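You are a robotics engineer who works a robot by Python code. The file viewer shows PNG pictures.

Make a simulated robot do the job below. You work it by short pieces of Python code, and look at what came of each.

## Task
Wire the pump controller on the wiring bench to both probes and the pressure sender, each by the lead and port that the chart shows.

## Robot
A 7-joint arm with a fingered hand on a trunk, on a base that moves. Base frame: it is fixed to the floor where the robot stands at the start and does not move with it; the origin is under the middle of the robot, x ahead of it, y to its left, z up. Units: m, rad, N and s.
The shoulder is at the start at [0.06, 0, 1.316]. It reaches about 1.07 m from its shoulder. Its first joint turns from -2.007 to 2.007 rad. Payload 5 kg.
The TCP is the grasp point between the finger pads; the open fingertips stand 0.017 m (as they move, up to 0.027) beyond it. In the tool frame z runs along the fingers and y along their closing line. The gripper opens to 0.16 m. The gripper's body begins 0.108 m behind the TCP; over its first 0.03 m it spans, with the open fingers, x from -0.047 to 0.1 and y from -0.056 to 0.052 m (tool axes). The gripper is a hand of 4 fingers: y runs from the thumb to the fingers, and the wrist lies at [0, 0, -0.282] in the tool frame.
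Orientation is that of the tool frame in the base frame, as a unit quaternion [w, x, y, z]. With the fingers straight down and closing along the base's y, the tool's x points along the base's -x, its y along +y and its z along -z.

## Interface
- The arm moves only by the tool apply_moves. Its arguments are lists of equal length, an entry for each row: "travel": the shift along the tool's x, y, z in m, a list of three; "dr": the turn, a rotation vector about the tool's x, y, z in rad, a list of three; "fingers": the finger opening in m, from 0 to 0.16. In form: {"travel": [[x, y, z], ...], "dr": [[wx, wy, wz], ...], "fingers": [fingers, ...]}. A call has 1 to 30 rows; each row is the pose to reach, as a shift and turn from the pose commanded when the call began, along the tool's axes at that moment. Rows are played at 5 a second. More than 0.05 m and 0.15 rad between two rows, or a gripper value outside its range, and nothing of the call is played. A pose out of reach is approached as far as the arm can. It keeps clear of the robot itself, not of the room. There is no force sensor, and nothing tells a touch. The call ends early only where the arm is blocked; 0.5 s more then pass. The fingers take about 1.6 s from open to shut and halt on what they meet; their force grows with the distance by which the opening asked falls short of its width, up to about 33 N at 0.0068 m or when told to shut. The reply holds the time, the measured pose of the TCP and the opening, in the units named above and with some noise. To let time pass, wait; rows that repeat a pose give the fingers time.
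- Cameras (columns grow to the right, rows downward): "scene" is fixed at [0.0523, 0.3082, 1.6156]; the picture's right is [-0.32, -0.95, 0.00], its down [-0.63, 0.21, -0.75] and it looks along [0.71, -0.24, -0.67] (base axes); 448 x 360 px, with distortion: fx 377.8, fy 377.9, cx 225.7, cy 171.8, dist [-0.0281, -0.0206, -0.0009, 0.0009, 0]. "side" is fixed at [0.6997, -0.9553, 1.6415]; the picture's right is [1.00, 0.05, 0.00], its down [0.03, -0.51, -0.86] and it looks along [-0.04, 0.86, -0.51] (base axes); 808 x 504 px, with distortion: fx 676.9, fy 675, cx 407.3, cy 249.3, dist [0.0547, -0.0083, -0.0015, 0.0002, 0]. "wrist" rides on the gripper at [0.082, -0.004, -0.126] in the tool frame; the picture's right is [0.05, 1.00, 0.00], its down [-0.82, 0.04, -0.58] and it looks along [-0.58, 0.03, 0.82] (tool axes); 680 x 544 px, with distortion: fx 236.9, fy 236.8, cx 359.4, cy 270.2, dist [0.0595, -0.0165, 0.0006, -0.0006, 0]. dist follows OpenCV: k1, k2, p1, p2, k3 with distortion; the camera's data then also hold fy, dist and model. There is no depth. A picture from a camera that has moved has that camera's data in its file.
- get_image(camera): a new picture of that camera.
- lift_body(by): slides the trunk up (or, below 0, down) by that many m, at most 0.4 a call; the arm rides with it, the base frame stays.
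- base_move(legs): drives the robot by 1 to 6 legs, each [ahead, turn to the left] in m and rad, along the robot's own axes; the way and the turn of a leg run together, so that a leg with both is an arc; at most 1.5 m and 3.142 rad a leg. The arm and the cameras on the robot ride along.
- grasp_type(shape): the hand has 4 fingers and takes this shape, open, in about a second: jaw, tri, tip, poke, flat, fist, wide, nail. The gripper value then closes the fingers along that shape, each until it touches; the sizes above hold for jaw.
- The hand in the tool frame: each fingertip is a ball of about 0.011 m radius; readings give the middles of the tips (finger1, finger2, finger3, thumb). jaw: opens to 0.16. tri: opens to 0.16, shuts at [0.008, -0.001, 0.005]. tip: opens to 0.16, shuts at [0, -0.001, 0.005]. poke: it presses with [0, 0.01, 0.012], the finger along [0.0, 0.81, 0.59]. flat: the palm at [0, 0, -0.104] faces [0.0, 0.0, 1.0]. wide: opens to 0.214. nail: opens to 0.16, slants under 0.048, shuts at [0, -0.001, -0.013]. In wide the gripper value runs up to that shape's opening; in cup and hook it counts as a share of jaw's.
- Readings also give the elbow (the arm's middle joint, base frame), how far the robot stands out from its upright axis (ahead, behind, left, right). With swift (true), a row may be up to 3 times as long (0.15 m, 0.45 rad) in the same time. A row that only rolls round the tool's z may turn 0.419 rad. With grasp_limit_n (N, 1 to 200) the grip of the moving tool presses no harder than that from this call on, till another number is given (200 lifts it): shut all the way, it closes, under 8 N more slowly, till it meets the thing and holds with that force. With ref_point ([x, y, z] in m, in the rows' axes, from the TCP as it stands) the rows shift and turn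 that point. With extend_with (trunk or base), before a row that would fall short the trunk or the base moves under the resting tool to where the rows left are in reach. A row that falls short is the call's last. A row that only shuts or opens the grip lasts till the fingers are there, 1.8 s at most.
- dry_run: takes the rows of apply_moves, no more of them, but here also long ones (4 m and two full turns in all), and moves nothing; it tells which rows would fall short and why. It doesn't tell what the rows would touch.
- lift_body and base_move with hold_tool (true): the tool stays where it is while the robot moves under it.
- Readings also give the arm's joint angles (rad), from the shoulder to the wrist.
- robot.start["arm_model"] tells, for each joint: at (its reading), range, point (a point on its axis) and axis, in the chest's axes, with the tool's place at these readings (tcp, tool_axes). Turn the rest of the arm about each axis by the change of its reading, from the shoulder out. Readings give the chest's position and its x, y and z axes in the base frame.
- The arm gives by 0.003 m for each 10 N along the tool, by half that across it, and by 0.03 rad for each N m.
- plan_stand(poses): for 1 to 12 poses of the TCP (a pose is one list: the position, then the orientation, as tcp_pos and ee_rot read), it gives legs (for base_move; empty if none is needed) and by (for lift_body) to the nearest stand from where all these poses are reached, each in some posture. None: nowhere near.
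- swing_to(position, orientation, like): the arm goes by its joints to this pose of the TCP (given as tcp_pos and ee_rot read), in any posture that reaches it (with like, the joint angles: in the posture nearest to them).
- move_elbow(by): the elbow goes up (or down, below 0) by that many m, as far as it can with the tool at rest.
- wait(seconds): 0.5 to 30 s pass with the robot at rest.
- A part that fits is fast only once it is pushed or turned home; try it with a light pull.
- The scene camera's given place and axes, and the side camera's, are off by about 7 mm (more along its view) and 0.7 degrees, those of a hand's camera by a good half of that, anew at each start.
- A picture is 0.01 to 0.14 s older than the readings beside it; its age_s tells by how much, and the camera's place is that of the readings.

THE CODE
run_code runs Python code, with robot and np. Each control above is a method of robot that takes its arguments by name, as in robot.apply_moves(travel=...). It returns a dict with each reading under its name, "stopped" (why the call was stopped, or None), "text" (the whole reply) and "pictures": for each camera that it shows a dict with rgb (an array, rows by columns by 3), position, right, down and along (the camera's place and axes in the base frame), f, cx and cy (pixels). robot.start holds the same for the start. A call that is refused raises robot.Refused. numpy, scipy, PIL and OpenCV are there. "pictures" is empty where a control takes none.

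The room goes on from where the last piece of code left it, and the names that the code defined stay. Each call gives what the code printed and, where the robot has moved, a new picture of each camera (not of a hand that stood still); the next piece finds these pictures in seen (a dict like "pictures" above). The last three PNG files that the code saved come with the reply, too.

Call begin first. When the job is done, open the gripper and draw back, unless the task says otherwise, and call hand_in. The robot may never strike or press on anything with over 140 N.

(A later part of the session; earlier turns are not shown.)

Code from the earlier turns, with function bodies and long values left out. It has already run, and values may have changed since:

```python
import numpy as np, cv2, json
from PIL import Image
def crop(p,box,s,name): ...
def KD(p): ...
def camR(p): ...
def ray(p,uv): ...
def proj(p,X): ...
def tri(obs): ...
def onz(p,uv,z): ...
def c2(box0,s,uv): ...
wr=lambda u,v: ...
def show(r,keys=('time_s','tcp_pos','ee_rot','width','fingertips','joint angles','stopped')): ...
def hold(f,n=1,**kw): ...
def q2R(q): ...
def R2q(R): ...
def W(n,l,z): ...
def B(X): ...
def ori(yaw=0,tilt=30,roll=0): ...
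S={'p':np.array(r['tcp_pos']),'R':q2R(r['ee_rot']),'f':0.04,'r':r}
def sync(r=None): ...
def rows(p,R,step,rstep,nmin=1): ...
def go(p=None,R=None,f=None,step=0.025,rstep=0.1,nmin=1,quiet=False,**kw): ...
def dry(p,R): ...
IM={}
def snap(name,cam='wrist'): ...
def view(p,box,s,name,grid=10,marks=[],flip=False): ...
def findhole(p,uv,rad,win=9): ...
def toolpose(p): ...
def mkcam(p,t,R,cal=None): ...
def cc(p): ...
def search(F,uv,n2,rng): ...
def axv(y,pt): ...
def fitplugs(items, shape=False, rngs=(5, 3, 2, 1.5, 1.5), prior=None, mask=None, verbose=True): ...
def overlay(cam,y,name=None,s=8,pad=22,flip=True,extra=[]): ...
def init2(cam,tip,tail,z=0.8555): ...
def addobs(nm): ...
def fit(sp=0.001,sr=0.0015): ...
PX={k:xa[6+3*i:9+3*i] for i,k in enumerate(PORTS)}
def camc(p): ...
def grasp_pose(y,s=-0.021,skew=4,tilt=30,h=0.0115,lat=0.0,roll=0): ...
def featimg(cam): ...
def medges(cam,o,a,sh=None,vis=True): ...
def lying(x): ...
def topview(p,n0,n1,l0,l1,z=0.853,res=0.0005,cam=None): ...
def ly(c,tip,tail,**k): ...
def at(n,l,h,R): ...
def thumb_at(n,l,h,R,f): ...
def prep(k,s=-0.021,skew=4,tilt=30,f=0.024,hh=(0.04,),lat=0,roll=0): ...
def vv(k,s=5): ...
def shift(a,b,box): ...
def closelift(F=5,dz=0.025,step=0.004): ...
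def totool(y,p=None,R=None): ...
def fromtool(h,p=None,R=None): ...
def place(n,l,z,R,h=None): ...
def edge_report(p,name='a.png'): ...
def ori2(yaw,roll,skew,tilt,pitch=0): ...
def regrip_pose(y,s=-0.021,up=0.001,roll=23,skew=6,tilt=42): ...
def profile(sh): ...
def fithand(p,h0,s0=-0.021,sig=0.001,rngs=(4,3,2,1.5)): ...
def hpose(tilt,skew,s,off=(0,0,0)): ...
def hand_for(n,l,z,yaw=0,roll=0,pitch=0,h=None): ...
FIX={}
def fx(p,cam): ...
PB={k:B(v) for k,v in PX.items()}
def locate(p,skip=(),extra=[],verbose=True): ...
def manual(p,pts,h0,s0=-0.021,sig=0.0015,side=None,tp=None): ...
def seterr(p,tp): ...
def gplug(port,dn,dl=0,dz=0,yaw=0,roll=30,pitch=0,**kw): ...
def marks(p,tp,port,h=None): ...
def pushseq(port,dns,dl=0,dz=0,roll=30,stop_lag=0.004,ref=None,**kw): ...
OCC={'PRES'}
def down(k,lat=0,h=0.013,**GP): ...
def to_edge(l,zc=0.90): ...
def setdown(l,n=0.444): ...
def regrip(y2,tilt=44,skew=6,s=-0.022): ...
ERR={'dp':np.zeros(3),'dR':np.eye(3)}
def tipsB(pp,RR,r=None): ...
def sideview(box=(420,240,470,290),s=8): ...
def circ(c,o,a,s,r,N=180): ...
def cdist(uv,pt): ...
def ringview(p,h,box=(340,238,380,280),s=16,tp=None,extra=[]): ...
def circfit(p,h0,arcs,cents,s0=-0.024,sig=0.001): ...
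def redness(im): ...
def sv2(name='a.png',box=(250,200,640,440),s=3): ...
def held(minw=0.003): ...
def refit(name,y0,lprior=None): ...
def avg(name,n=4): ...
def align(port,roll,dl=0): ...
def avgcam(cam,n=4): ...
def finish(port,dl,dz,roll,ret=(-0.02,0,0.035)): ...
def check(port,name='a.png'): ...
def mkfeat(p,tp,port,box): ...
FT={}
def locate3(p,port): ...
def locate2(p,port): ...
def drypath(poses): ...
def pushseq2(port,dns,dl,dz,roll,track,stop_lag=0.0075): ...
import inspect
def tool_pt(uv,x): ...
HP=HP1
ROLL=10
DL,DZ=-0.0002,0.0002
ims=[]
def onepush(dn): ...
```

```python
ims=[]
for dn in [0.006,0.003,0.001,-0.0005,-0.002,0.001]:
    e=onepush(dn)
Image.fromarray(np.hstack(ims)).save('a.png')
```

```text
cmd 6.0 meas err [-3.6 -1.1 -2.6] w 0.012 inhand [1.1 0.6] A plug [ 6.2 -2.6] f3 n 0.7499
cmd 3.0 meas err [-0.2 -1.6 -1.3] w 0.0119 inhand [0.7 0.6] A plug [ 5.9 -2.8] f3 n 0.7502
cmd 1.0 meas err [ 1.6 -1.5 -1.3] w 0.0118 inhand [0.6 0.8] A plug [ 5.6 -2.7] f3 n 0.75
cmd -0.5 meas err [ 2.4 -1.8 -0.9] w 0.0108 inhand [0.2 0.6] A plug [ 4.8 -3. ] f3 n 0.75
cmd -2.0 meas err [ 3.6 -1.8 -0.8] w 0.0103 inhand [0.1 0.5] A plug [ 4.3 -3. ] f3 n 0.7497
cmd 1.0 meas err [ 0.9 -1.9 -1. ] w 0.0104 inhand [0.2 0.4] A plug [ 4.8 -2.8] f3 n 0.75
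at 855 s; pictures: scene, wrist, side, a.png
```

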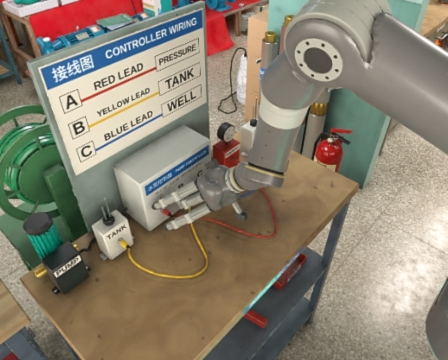

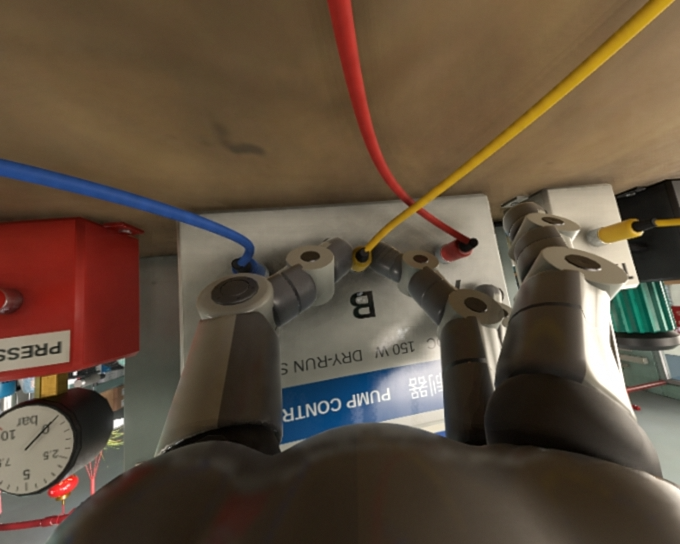

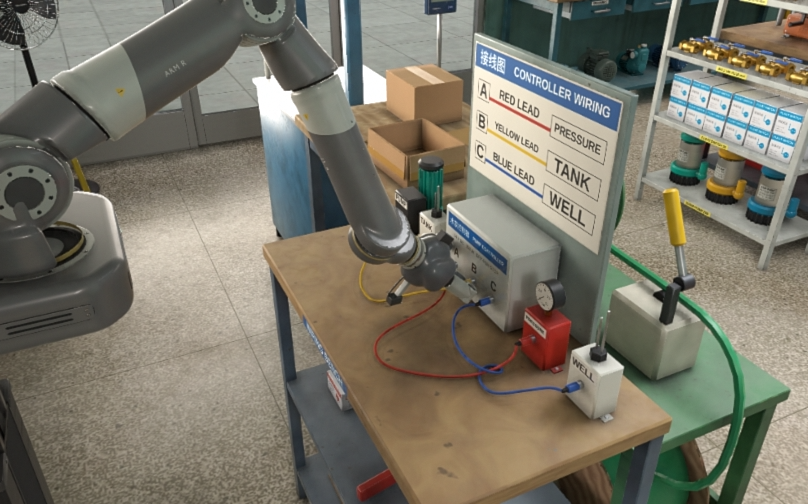

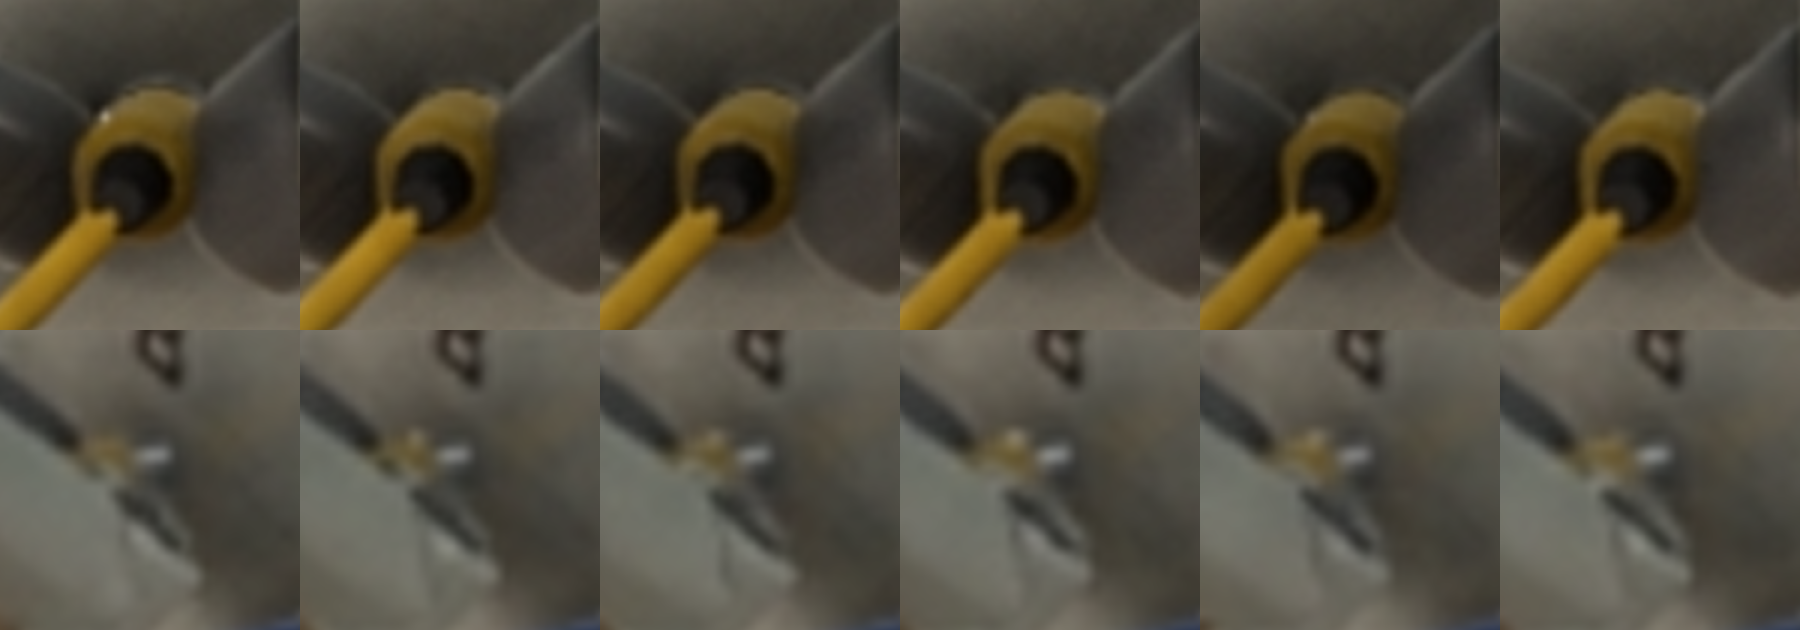

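```python
r=go(f=0.026,nmin=4,quiet=True)
r=go(S['p']+W(-0.02,0,0.035),step=0.008)
OCC.add('B')
p=snap('fin1'); view(p,(220,170,500,290),4,'a.png',flip=True,grid=0)
r=go(S['p']+W(-0.05,0,0.05),step=0.01)
sv2('b.png',box=(390,210,630,420),s=5)
```

```text
t 858.3 tcpB [ 0.7149 -0.2156  0.9375] err mm [ 0.  -1.5 -1.1] rot err [-0.    -0.003 -0.002] w 0.0263 q [-0.333, 0.956, -0.354, 1.969, -0.283, -0.798, -0.623]
t 860.4 tcpB [ 0.6653 -0.2148  0.9866] err mm [ 0.4 -0.7 -2. ] rot err [-0.    -0.003 -0.002] w 0.0263 q [-0.37, 0.785, -0.38, 2.168, -0.278, -0.822, -0.656]
at 860 s; pictures: scene, wrist, side, a.png, b.png
```

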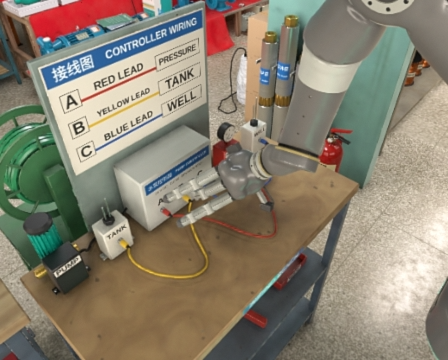

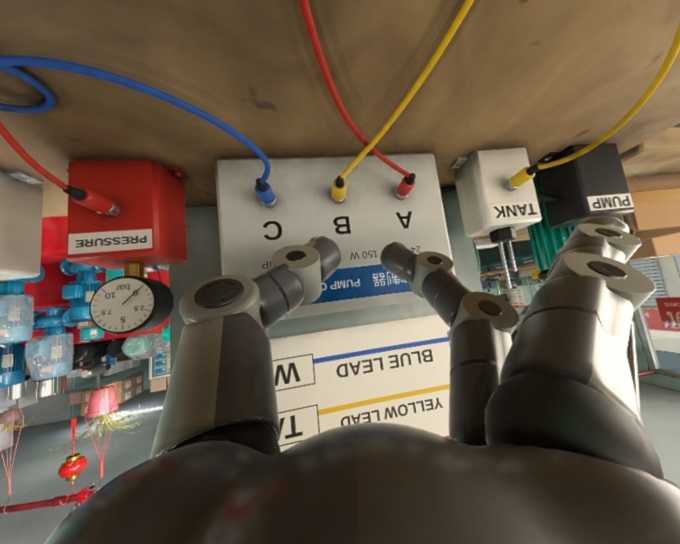

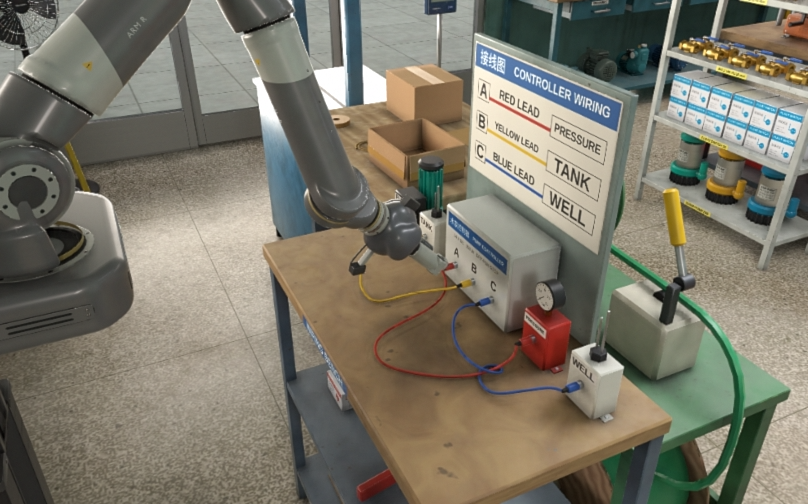

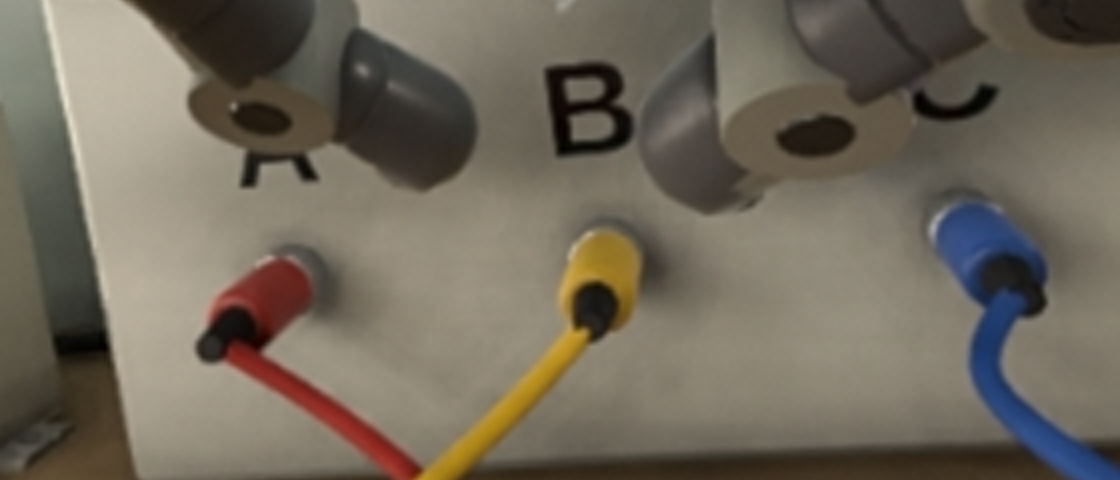

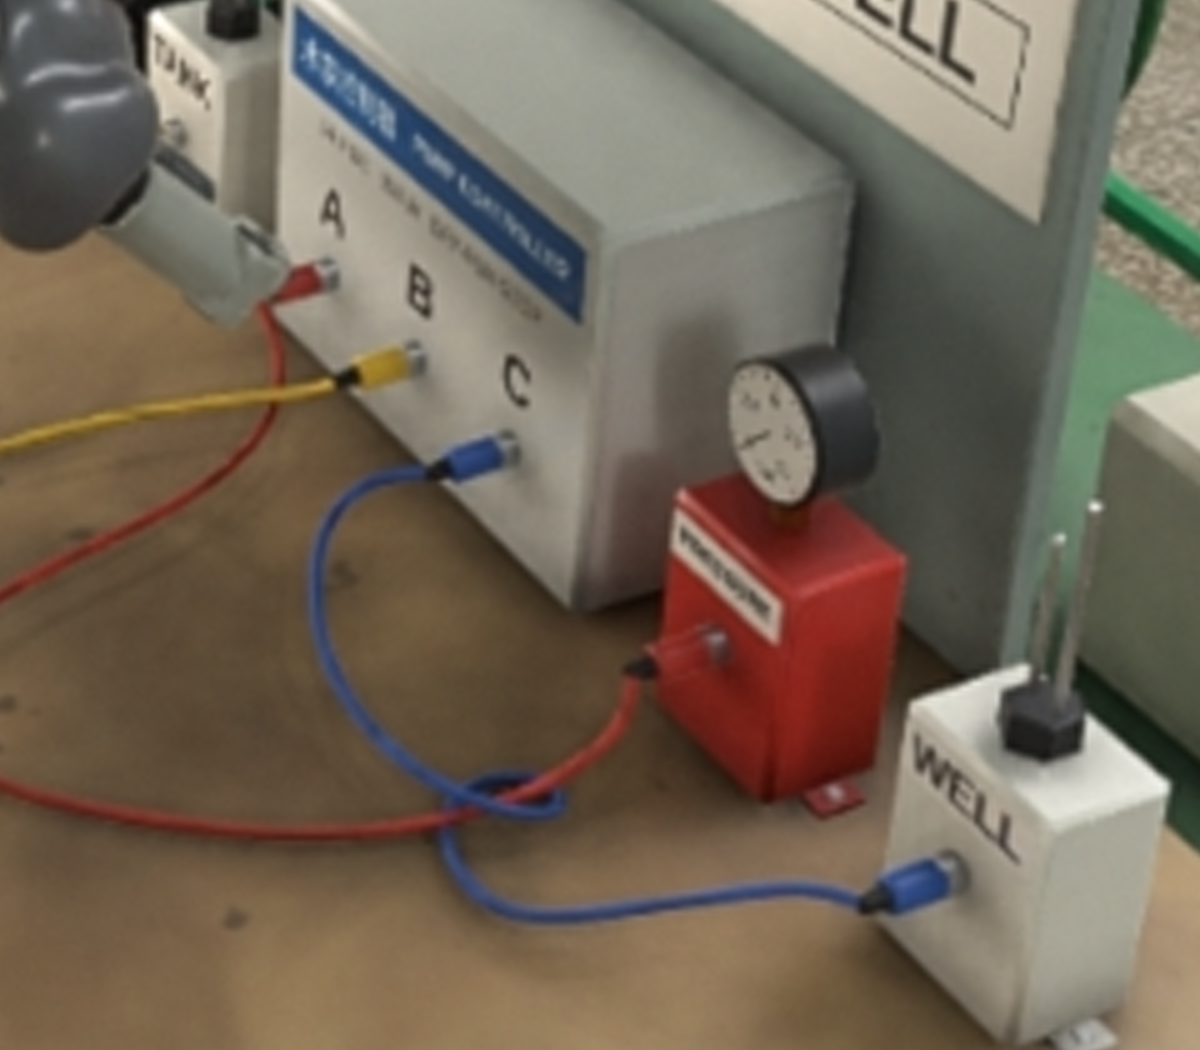

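```python
pw=avg('fin2')
r=go(S['p']+W(-0.08,0,0.10),step=0.015)
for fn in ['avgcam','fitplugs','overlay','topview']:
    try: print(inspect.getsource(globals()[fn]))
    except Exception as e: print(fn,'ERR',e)
sds=[robot.get_image(camera='side')['pictures']['side'] for i in range(10)]
sd=dict(sds[0]); sd['rgb']=np.mean([s_['rgb'].astype(float) for s_ in sds],0).round().astype(np.uint8)
print([k for k in IM.keys()])
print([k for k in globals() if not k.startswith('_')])
HS={'TANK':(424,236),'A':(455.6,264.5),'B':(473,281),'C':(491.7,298.8),'PRES':(533,339),'WELL':(580,384.5)}
tiles=[view(sd,(u-28,v-12,u+10,v+16),12,None,grid=0) for u,v in HS.values()]
Image.fromarray(np.vstack([np.hstack(tiles[:3]),np.hstack(tiles[3:])])).save('a.png')
```

```text
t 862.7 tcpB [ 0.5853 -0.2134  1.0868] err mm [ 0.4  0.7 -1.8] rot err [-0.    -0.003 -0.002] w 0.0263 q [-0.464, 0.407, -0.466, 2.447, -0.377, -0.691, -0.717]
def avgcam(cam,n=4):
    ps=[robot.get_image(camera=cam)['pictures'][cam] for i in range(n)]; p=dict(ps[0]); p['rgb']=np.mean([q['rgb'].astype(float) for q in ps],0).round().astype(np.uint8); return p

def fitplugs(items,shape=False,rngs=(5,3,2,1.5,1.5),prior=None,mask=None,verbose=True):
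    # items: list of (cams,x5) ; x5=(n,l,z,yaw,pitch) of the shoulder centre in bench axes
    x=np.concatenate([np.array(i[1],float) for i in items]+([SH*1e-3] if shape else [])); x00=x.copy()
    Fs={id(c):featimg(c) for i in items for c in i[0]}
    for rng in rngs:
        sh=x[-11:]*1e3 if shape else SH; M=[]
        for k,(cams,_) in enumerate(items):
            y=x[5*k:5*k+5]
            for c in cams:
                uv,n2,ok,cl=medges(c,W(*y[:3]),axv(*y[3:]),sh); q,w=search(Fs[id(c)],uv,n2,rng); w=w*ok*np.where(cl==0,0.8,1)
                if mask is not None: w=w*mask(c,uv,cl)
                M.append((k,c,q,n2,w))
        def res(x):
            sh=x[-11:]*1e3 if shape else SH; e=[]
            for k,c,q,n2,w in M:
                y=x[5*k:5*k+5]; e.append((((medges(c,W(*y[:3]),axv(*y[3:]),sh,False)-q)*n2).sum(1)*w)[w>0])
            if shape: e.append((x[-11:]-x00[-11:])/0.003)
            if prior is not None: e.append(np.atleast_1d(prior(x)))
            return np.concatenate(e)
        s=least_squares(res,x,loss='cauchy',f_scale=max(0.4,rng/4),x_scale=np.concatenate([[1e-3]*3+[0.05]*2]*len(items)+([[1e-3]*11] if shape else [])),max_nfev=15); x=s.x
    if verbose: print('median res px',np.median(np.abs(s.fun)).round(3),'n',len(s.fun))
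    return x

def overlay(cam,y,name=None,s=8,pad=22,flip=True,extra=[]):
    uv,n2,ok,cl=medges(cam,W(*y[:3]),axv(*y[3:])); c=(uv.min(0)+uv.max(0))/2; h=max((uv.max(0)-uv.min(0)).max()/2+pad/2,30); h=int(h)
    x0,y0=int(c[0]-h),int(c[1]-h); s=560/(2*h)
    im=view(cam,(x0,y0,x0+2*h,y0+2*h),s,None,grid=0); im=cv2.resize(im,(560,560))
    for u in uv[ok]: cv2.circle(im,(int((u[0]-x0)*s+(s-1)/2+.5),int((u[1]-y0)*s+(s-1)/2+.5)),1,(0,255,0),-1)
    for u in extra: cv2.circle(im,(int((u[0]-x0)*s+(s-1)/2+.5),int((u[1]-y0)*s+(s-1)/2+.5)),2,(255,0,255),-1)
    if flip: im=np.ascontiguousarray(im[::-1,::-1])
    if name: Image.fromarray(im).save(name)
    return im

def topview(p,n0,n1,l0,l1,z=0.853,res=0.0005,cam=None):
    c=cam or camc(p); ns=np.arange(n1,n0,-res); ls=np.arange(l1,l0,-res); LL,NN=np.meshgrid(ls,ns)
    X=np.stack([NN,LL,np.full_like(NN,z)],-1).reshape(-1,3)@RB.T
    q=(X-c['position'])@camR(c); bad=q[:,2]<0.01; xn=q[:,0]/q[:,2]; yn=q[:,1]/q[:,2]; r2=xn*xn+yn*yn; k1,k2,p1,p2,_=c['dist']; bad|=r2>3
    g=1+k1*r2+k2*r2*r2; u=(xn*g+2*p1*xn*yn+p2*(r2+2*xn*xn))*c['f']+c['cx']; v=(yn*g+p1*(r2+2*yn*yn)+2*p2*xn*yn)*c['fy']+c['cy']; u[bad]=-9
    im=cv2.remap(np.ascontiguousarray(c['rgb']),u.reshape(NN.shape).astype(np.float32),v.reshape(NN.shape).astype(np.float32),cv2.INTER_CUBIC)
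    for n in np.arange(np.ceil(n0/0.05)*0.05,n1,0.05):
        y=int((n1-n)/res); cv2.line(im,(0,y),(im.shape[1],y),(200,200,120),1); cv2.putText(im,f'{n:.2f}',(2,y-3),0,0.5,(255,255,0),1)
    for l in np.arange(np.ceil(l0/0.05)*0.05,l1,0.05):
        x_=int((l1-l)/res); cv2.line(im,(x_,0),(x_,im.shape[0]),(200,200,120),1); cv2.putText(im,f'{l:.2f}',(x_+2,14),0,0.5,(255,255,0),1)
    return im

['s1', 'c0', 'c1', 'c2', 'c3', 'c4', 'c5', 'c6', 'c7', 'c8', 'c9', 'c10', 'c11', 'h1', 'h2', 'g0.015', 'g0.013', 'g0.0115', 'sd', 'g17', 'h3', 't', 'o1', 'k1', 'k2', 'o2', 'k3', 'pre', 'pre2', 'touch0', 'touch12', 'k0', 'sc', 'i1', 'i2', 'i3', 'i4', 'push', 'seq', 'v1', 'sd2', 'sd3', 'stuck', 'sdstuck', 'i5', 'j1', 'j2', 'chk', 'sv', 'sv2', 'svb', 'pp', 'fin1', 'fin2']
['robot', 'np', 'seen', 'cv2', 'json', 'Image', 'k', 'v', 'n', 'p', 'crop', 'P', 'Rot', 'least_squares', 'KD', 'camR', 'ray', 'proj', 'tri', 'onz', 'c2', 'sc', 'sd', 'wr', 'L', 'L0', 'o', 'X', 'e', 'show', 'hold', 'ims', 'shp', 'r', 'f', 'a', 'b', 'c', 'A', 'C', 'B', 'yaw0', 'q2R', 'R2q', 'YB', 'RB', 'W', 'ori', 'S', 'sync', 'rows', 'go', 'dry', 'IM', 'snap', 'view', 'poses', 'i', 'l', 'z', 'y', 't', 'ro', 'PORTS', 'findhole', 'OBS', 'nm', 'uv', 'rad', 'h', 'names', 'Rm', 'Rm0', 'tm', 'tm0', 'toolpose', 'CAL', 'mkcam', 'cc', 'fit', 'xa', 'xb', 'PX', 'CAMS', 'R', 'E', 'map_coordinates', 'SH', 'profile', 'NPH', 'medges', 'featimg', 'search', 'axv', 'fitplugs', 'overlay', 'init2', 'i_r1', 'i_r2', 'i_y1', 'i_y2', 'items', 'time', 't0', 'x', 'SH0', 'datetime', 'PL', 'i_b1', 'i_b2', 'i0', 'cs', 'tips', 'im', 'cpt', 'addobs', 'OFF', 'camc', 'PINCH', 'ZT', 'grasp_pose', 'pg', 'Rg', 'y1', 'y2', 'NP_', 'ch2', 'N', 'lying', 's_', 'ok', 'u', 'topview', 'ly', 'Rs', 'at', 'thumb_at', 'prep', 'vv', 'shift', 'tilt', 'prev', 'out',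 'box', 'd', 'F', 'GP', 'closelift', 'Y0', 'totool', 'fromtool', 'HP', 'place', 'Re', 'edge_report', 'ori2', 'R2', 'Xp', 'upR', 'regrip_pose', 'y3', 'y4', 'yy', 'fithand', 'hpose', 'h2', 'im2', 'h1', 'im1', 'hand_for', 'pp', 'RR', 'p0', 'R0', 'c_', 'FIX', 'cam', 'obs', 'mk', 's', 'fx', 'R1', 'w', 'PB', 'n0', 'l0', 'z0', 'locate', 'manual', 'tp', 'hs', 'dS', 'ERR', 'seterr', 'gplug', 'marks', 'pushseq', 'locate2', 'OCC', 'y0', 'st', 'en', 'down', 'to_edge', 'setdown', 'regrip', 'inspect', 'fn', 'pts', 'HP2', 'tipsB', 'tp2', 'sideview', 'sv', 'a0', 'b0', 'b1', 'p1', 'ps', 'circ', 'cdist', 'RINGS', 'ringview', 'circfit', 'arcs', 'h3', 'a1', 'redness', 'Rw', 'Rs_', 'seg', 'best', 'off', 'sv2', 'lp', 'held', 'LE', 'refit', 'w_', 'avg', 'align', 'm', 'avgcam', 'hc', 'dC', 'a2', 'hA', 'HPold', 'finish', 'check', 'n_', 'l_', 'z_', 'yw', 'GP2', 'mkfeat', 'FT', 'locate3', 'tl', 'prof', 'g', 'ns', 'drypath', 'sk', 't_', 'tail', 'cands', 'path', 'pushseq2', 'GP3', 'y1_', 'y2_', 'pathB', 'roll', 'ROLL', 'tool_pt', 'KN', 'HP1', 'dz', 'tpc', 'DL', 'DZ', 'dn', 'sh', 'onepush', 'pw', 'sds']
at 863 s; pictures: scene, wrist, side, a.png
```

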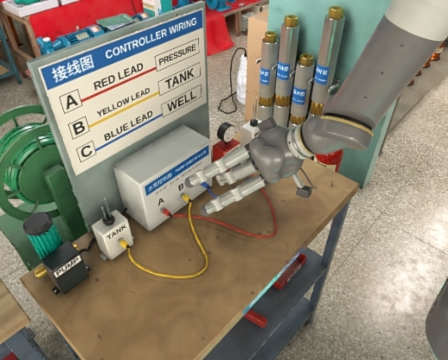

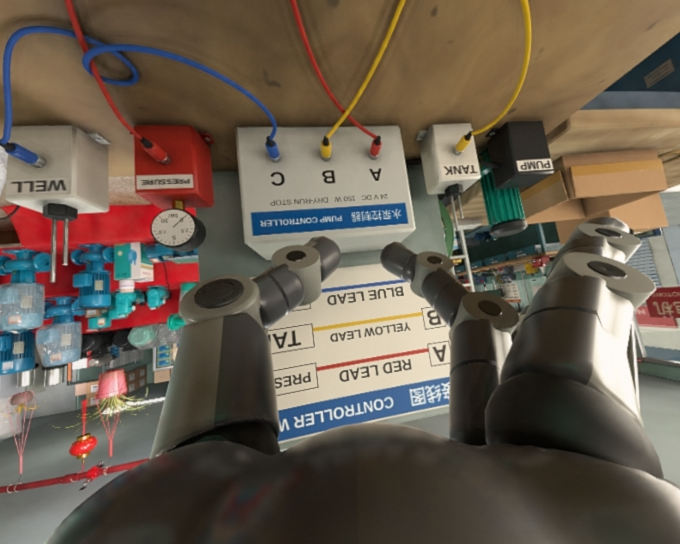

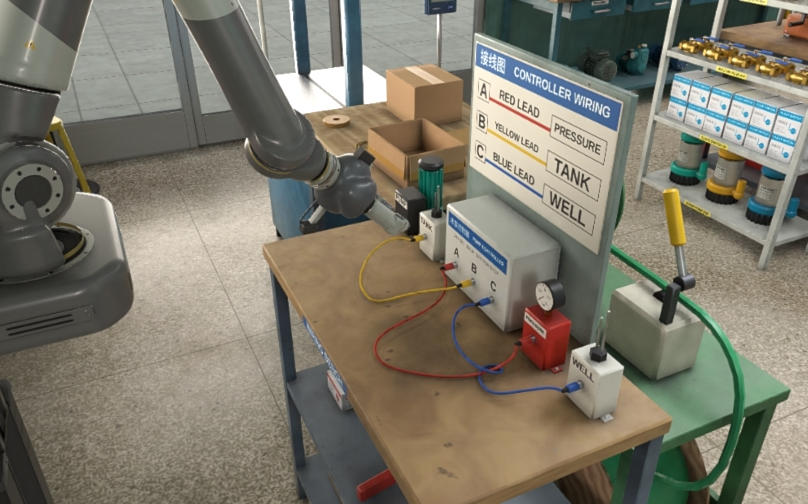

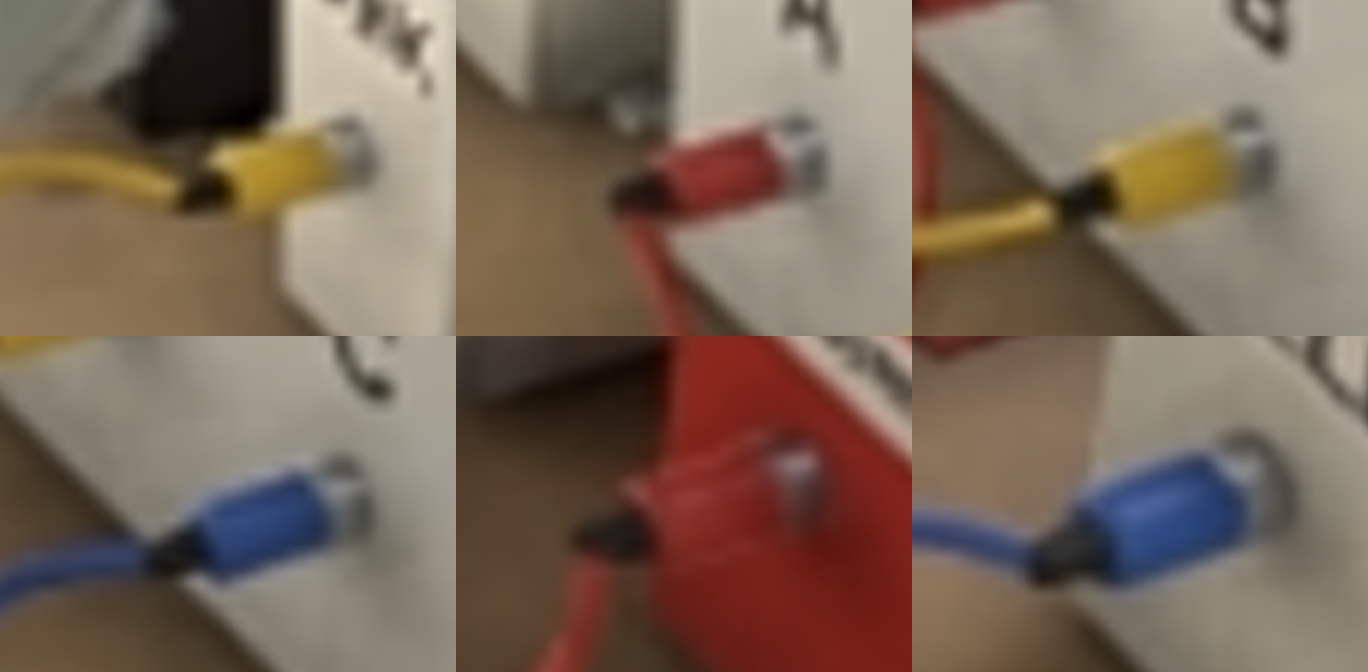

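```python
s0=robot.start['pictures']['side']
print(FIX.keys() if hasattr(FIX,'keys') else type(FIX))
cs_=dict(FIX['side']) if 'side' in FIX else dict(s0)
print({k:(v if k!='rgb' else None) for k,v in cs_.items()})
g0=s0['rgb'][:,:,0].astype(float)
res_={}; tiles=[]; t0s=[]
for k in HS:
    uv=proj(cs_,PX[k]); u0,v0=np.round(uv).astype(int)
    uu,vv=np.meshgrid(np.arange(u0-4,u0+5),np.arange(v0-5,v0+6)); pa=g0[vv,uu]; bg=np.median(pa); w=np.clip(bg-pa-0.2*(bg-pa.min()),0,None)
    hc_=np.array([(w*uu).sum(),(w*vv).sum()])/w.sum()
    c=dict(cs_); c['cx']=cs_['cx']+hc_[0]-uv[0]; c['cy']=cs_['cy']+hc_[1]-uv[1]; c['rgb']=sd['rgb']
    y=fitplugs([([c],np.r_[PB[k],0,0])],prior=lambda x:np.r_[np.repeat((x[1]-PB[k][1])/0.0002,3),np.repeat((x[2]-PB[k][2])/0.0005,3),np.repeat(x[3]/0.02,3)],rngs=(3,2,1.5),verbose=False)
    print(k,'hole',hc_.round(1),'proj',uv.round(1),'shoulder mm',((y[:3]-PB[k])*1e3).round(1),np.degrees(y[3:]).round(1))
    tiles.append(cv2.resize(overlay(c,y,None,flip=False,extra=[hc_]),(450,450)))
Image.fromarray(np.vstack([np.hstack(tiles[:3]),np.hstack(tiles[3:])])).save('a.png')
Image.fromarray(np.vstack([view(s0,(250,130,700,450),2,None,grid=0),view(sd,(250,130,700,450),2,None,grid=0)])).save('b.png')
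```

```text
dict_keys(['side', 'scene'])
{'position': array([ 0.699 , -0.9582,  1.6348]), 'right': array([0.9983, 0.0578, 0.0057]), 'down': array([ 0.0341, -0.5039, -0.8631]), 'along': array([-0.047 ,  0.8618, -0.5051]), 'f': 676.9, 'cx': 407.3, 'cy': 249.3, 'fy': 675.0, 'dist': array([ 0.0547, -0.0083, -0.0015,  0.0002,  0.    ]), 'model': 'radial', 'age_s': 0.016, 'rgb': None}
TANK hole [425.6 235.7] proj [426.1 235.6] shoulder mm [-0.7 -0.  -0.1] [-0.   2.2]
A hole [455.5 264.3] proj [455.8 264.3] shoulder mm [0.6 0.  0. ] [-0. -0.]
B hole [472.9 280.9] proj [473.  280.9] shoulder mm [ 0.7 -0.  -0. ] [-0.   1.8]
C hole [491.7 298.9] proj [491.7 298.8] shoulder mm [ 0.5 -0.  -0. ] [-0.   2.9]
PRES hole [533.  338.5] proj [532.8 338.3] shoulder mm [0.4 0.  0. ] [-0. -2.]
WELL hole [580.5 383.7] proj [580.1 383.7] shoulder mm [1. 0. 0.] [-0.1  0.7]
at 863 s; pictures: a.png, b.png
```

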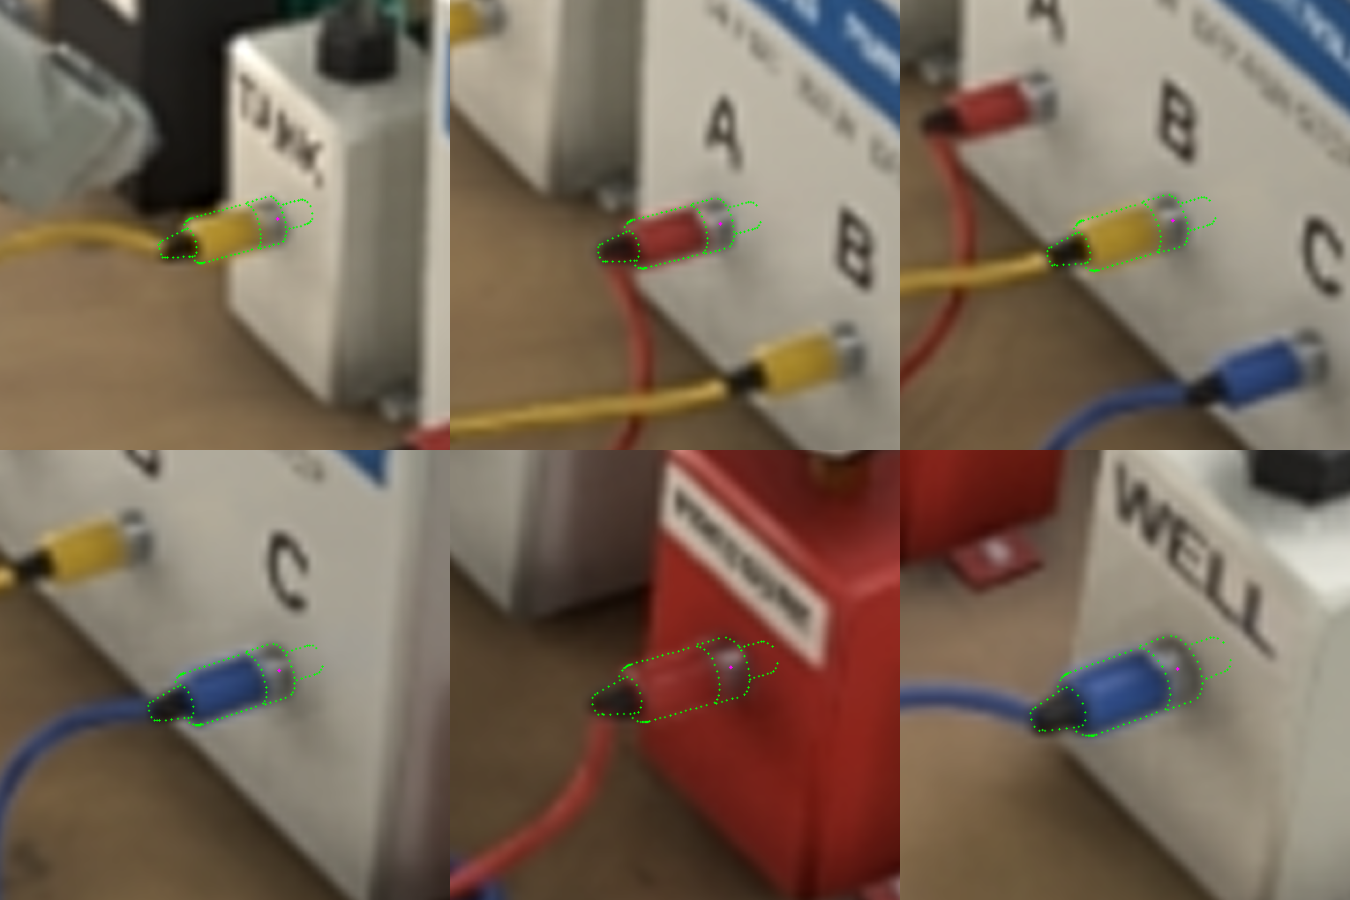

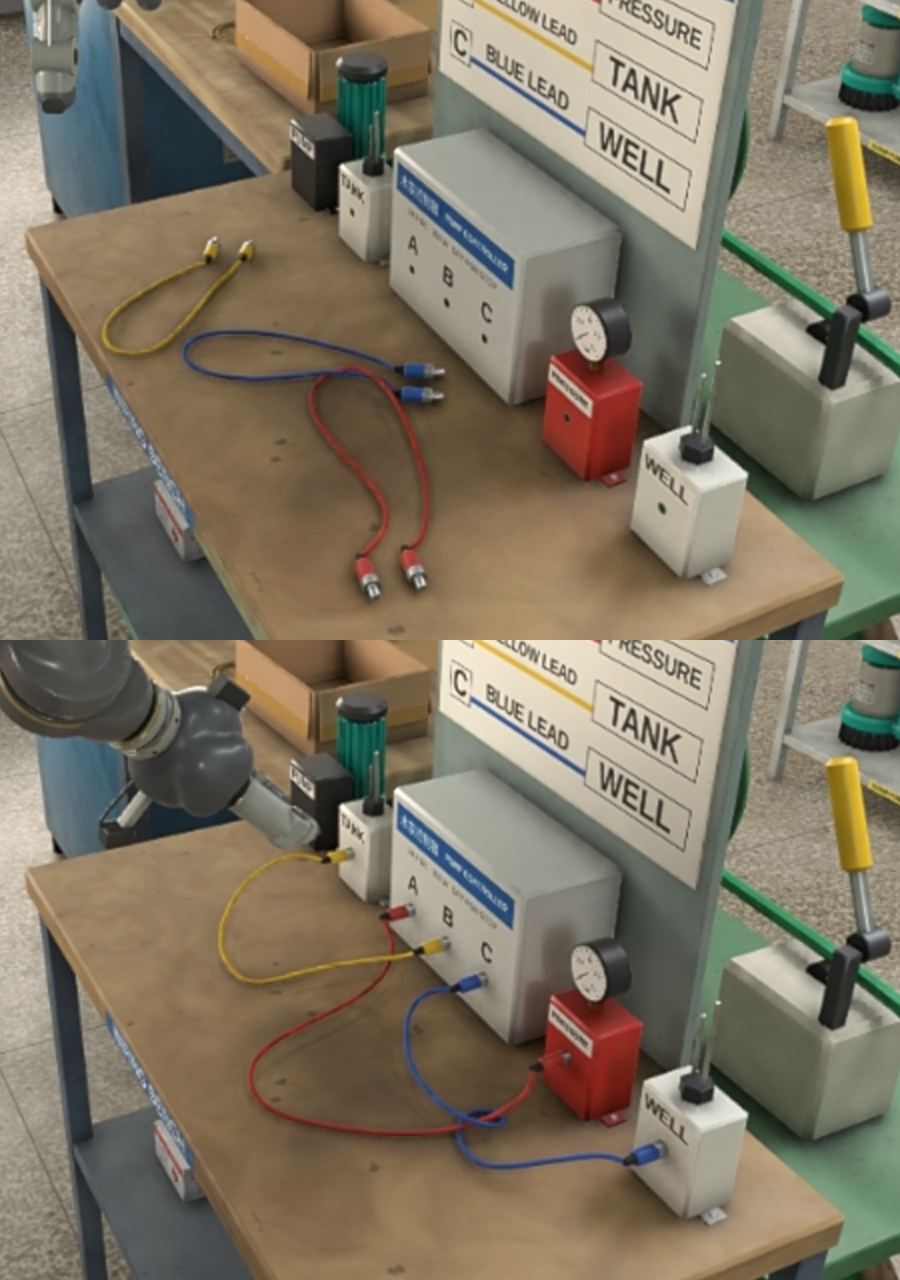

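```python
for i,p_ in enumerate(IM['seq']):
    b_=B(p_['cp'])
    if abs(b_[1]-PB['TANK'][1])<0.03:
        print(i,b_.round(4),'y axis',B(p_['cR'][:,1]).round(3),'z axis',B(p_['cR'][:,2]).round(3),'tips',np.array([B(p_['cp']+p_['cR']@np.array(t)) for t in p_['tips']])[[0,2]].round(3).tolist()); last=p_
Image.fromarray(np.ascontiguousarray(last['rgb'][::-1,::-1])).save('a.png')
pn=avg('fin3'); 
Image.fromarray(np.hstack([view(pw,(440,130,650,260),3,None,grid=10),cv2.resize(view(pn,(410,110,560,203),4.2,None,grid=10),(630,390))])).save('b.png')
```

```text
71 [ 0.7218 -0.0093  0.9053] y axis [-0.04   0.881  0.472] z axis [ 0.638  0.386 -0.667] tips [[0.697, 0.084, 0.929], [0.745, 0.068, 0.964]]
72 [ 0.7243 -0.0093  0.9053] y axis [-0.04   0.881  0.472] z axis [ 0.638  0.386 -0.667] tips [[0.7, 0.084, 0.929], [0.747, 0.068, 0.964]]
73 [ 0.7268 -0.0093  0.9053] y axis [-0.04   0.881  0.472] z axis [ 0.638  0.386 -0.667] tips [[0.702, 0.084, 0.929], [0.75, 0.068, 0.964]]
74 [ 0.7293 -0.0093  0.9053] y axis [-0.04   0.881  0.472] z axis [ 0.638  0.386 -0.667] tips [[0.705, 0.084, 0.929], [0.752, 0.068, 0.964]]
75 [ 0.7318 -0.0093  0.9053] y axis [-0.04   0.881  0.472] z axis [ 0.638  0.386 -0.667] tips [[0.707, 0.084, 0.929], [0.755, 0.068, 0.964]]
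76 [ 0.7343 -0.0093  0.9053] y axis [-0.04   0.881  0.472] z axis [ 0.638  0.386 -0.667] tips [[0.71, 0.084, 0.929], [0.757, 0.068, 0.964]]
at 863 s; pictures: a.png, b.png
```

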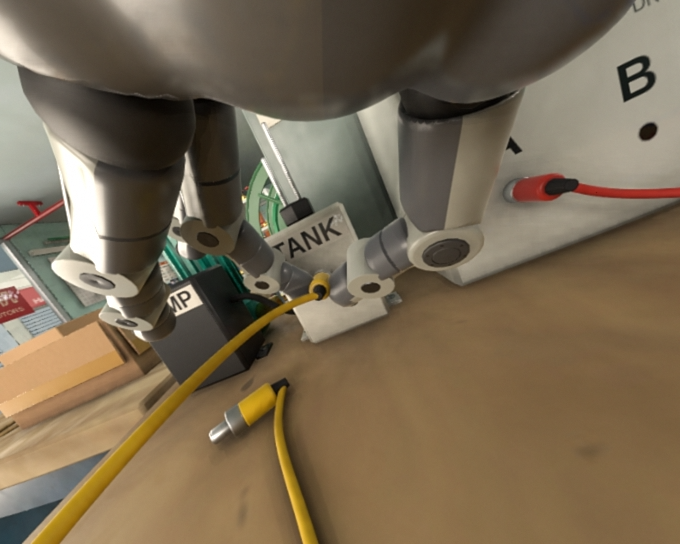

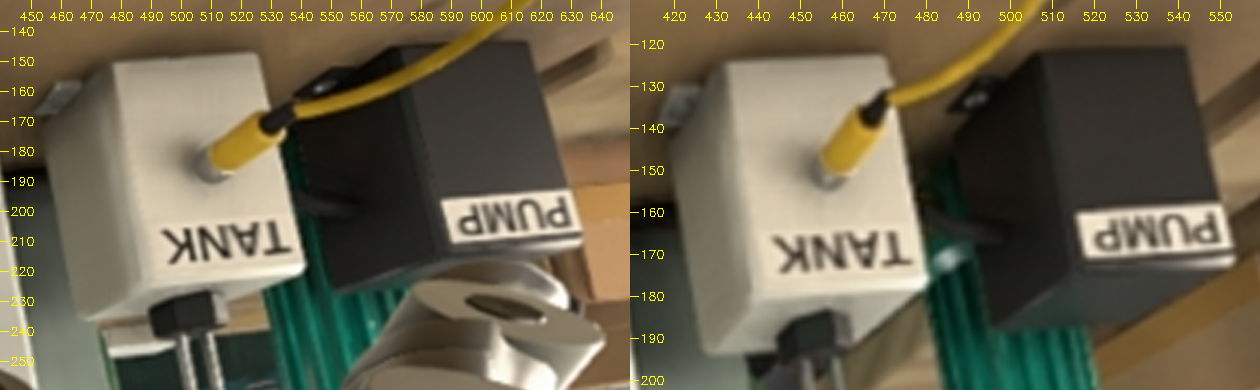

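```python
c=camc(pw)
for uv in [(573,145),(615,144),(478,149),(524,148)]:
    d=ray(c,uv); d=d[1] if isinstance(d,tuple) else d
    print(uv,B(c['position']+d*(0.85-c['position'][2])/d[2]).round(3))
d=ray(c,(584,214)); d=d[1] if isinstance(d,tuple) else d
X0=B(c['position']); dB=B(d)
for n_ in (0.74,0.75,0.76): print('pump top',(X0+dB*(n_-X0[0])/dB[0]).round(3))
HP=hpose(45,6,-0.021); ROLL=28
pp,RR=hand_for(*(PB['TANK']+[0.001,0,0]),0,ROLL)
print(tipsB(pp,RR))
path=[(pp+W(-0.10,0,0.12),RR),(pp+W(-0.03,0,0.045),RR),(pp,RR),(pp+W(0.01,0,0),RR)]
print(drypath(path))
```

```text
(573, 145) [0.764 0.1   0.85 ]
(615, 144) [0.767 0.168 0.85 ]
(478, 149) [ 0.762 -0.035  0.85 ]
(524, 148) [0.765 0.03  0.85 ]
pump top [0.74  0.058 0.95 ]
pump top [0.75  0.071 0.947]
pump top [0.76  0.084 0.944]
[[ 0.6923  0.0992  0.9482]
 [ 0.7386  0.0119  0.9106]
 [ 0.7347  0.0837  0.9877]
 [ 0.741  -0.0322  0.8887]]
every row is in reach
at 863 s; pictures: scene, wrist, side
```

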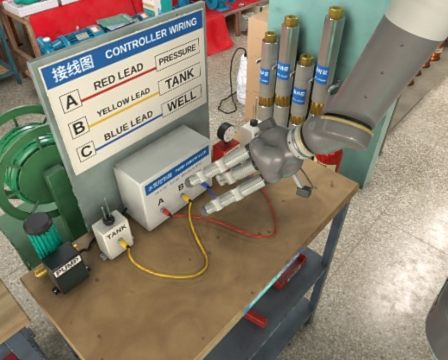

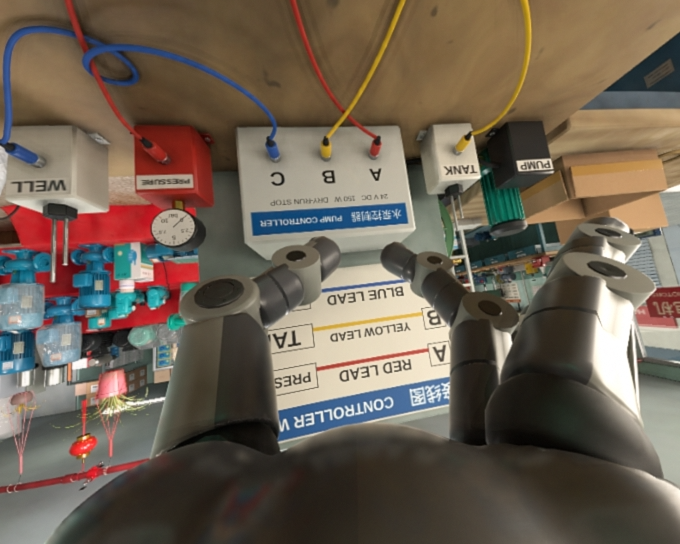

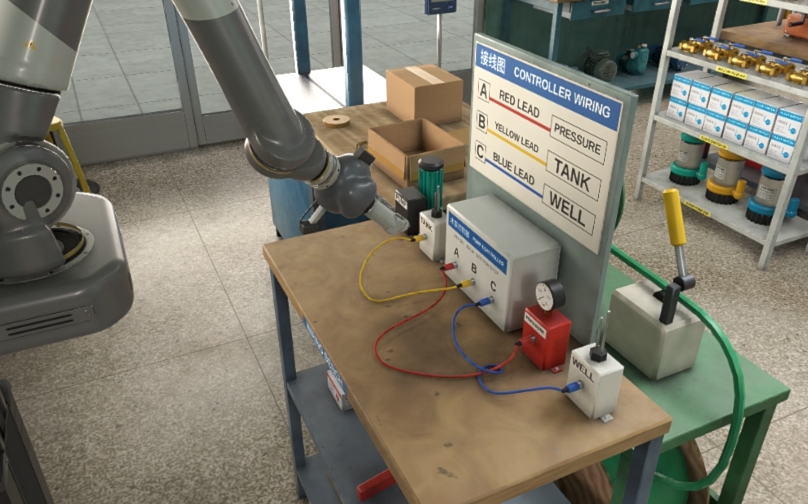

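```python
go(path[0][0],RR,step=0.02,rstep=0.06)
go(pp-0.06*RR[:,2],RR,step=0.012)
go(pp-0.03*RR[:,2],RR,step=0.008)
p=avg('t1'); c=mkcam(p,p['cp'],p['cR']); c['rgb']=p['rgb']
y=fitplugs([([c],np.r_[PB['TANK']+[0.001,0,0],0,0])],prior=lambda x:np.r_[np.repeat((x[0]-PB['TANK'][0]-0.0005)/0.001,3),np.repeat(x[3]/0.02,3),np.repeat(x[4]/0.03,3)],rngs=(5,3,2,1.5)); print((y[:3]-PB['TANK'])*1e3,np.degrees(y[3:]))
overlay(c,y,'a.png')
```

```text
t 865.3 tcpB [ 0.6367 -0.0126  1.0192] err mm [ 0.9 -1.2 -3.6] rot err [-0.    -0.002 -0.004] w 0.0263 q [-0.567, 0.723, -0.208, 2.171, -0.044, -0.827, -0.496]
t 867.5 tcpB [ 0.6946 -0.0367  0.9365] err mm [ 1.  -1.5 -1.6] rot err [-0.001 -0.002 -0.003] w 0.0263 q [-0.463, 0.983, -0.199, 1.946, -0.106, -0.892, -0.436]
t 868.6 tcpB [ 0.7165 -0.0232  0.919 ] err mm [ 1.7  0.1 -1.5] rot err [-0.001 -0.002 -0.003] w 0.0263 q [-0.464, 1.047, -0.192, 1.847, -0.113, -0.85, -0.435]
median res px 0.342 n 113
[ 0.5187  3.1084 -0.2327] [ 4.844  -1.3217]
at 869 s; pictures: scene, wrist, side, a.png
```

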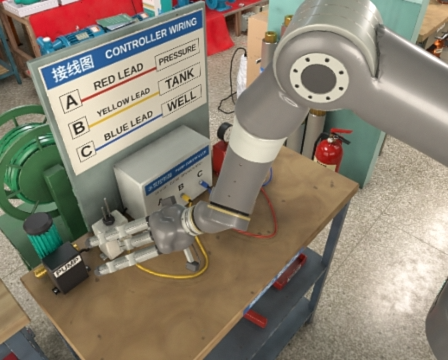

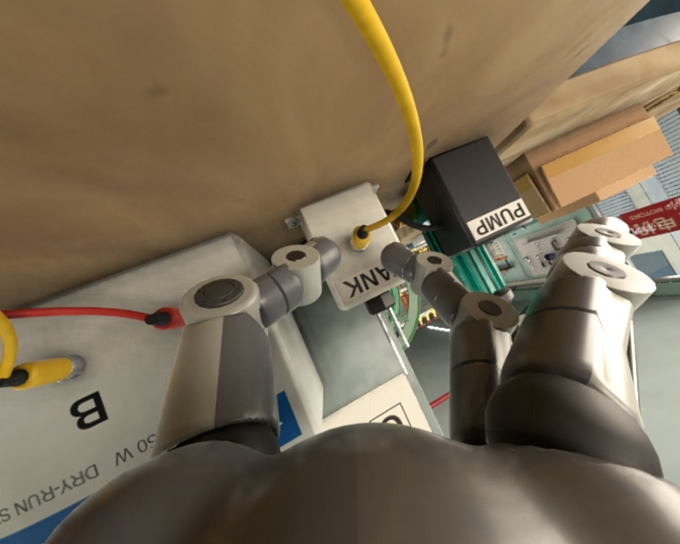

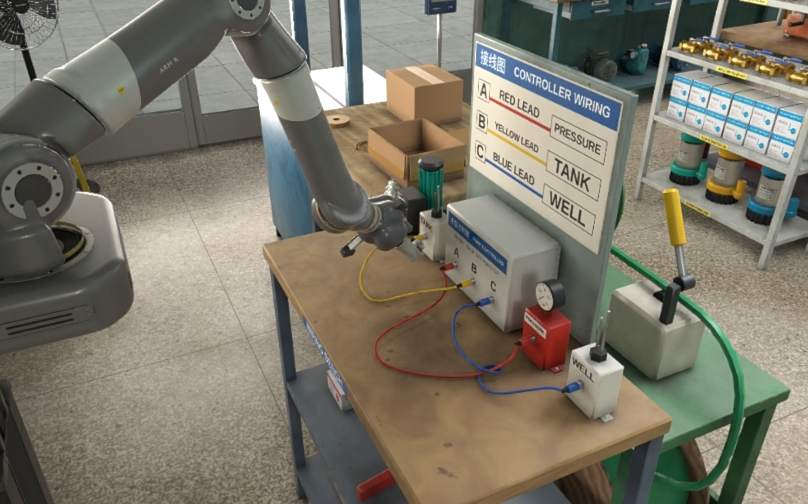

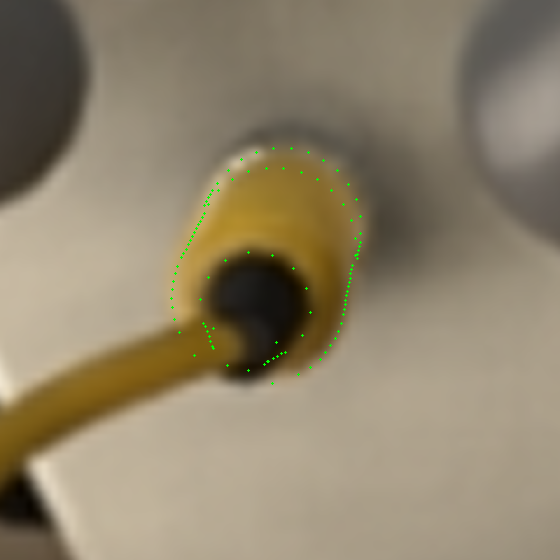

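```python
ERR['dp']=W(0,-0.001,-0.0012); ERR['dR']=np.eye(3)
go(pp-ERR['dp']-0.012*RR[:,2],RR,step=0.006,quiet=True)
gplug('TANK',0.0005,0,0,roll=ROLL,step=0.004)
p=avg('t2'); Image.fromarray(np.hstack([view(p,(325,228,395,290),10,None,flip=True,grid=5),ringview(p,HP,box=(325,228,395,290),s=10)])).save('a.png')
```

```text
t 870.5 tcpB [ 0.7357 -0.011   0.9021] err mm [ 0.4 -0.6 -1.9] rot err [-0.003 -0.001 -0.004] w 0.0263 q [-0.466, 1.108, -0.187, 1.749, -0.122, -0.806, -0.433]
at 870 s; pictures: scene, wrist, side, a.png
```

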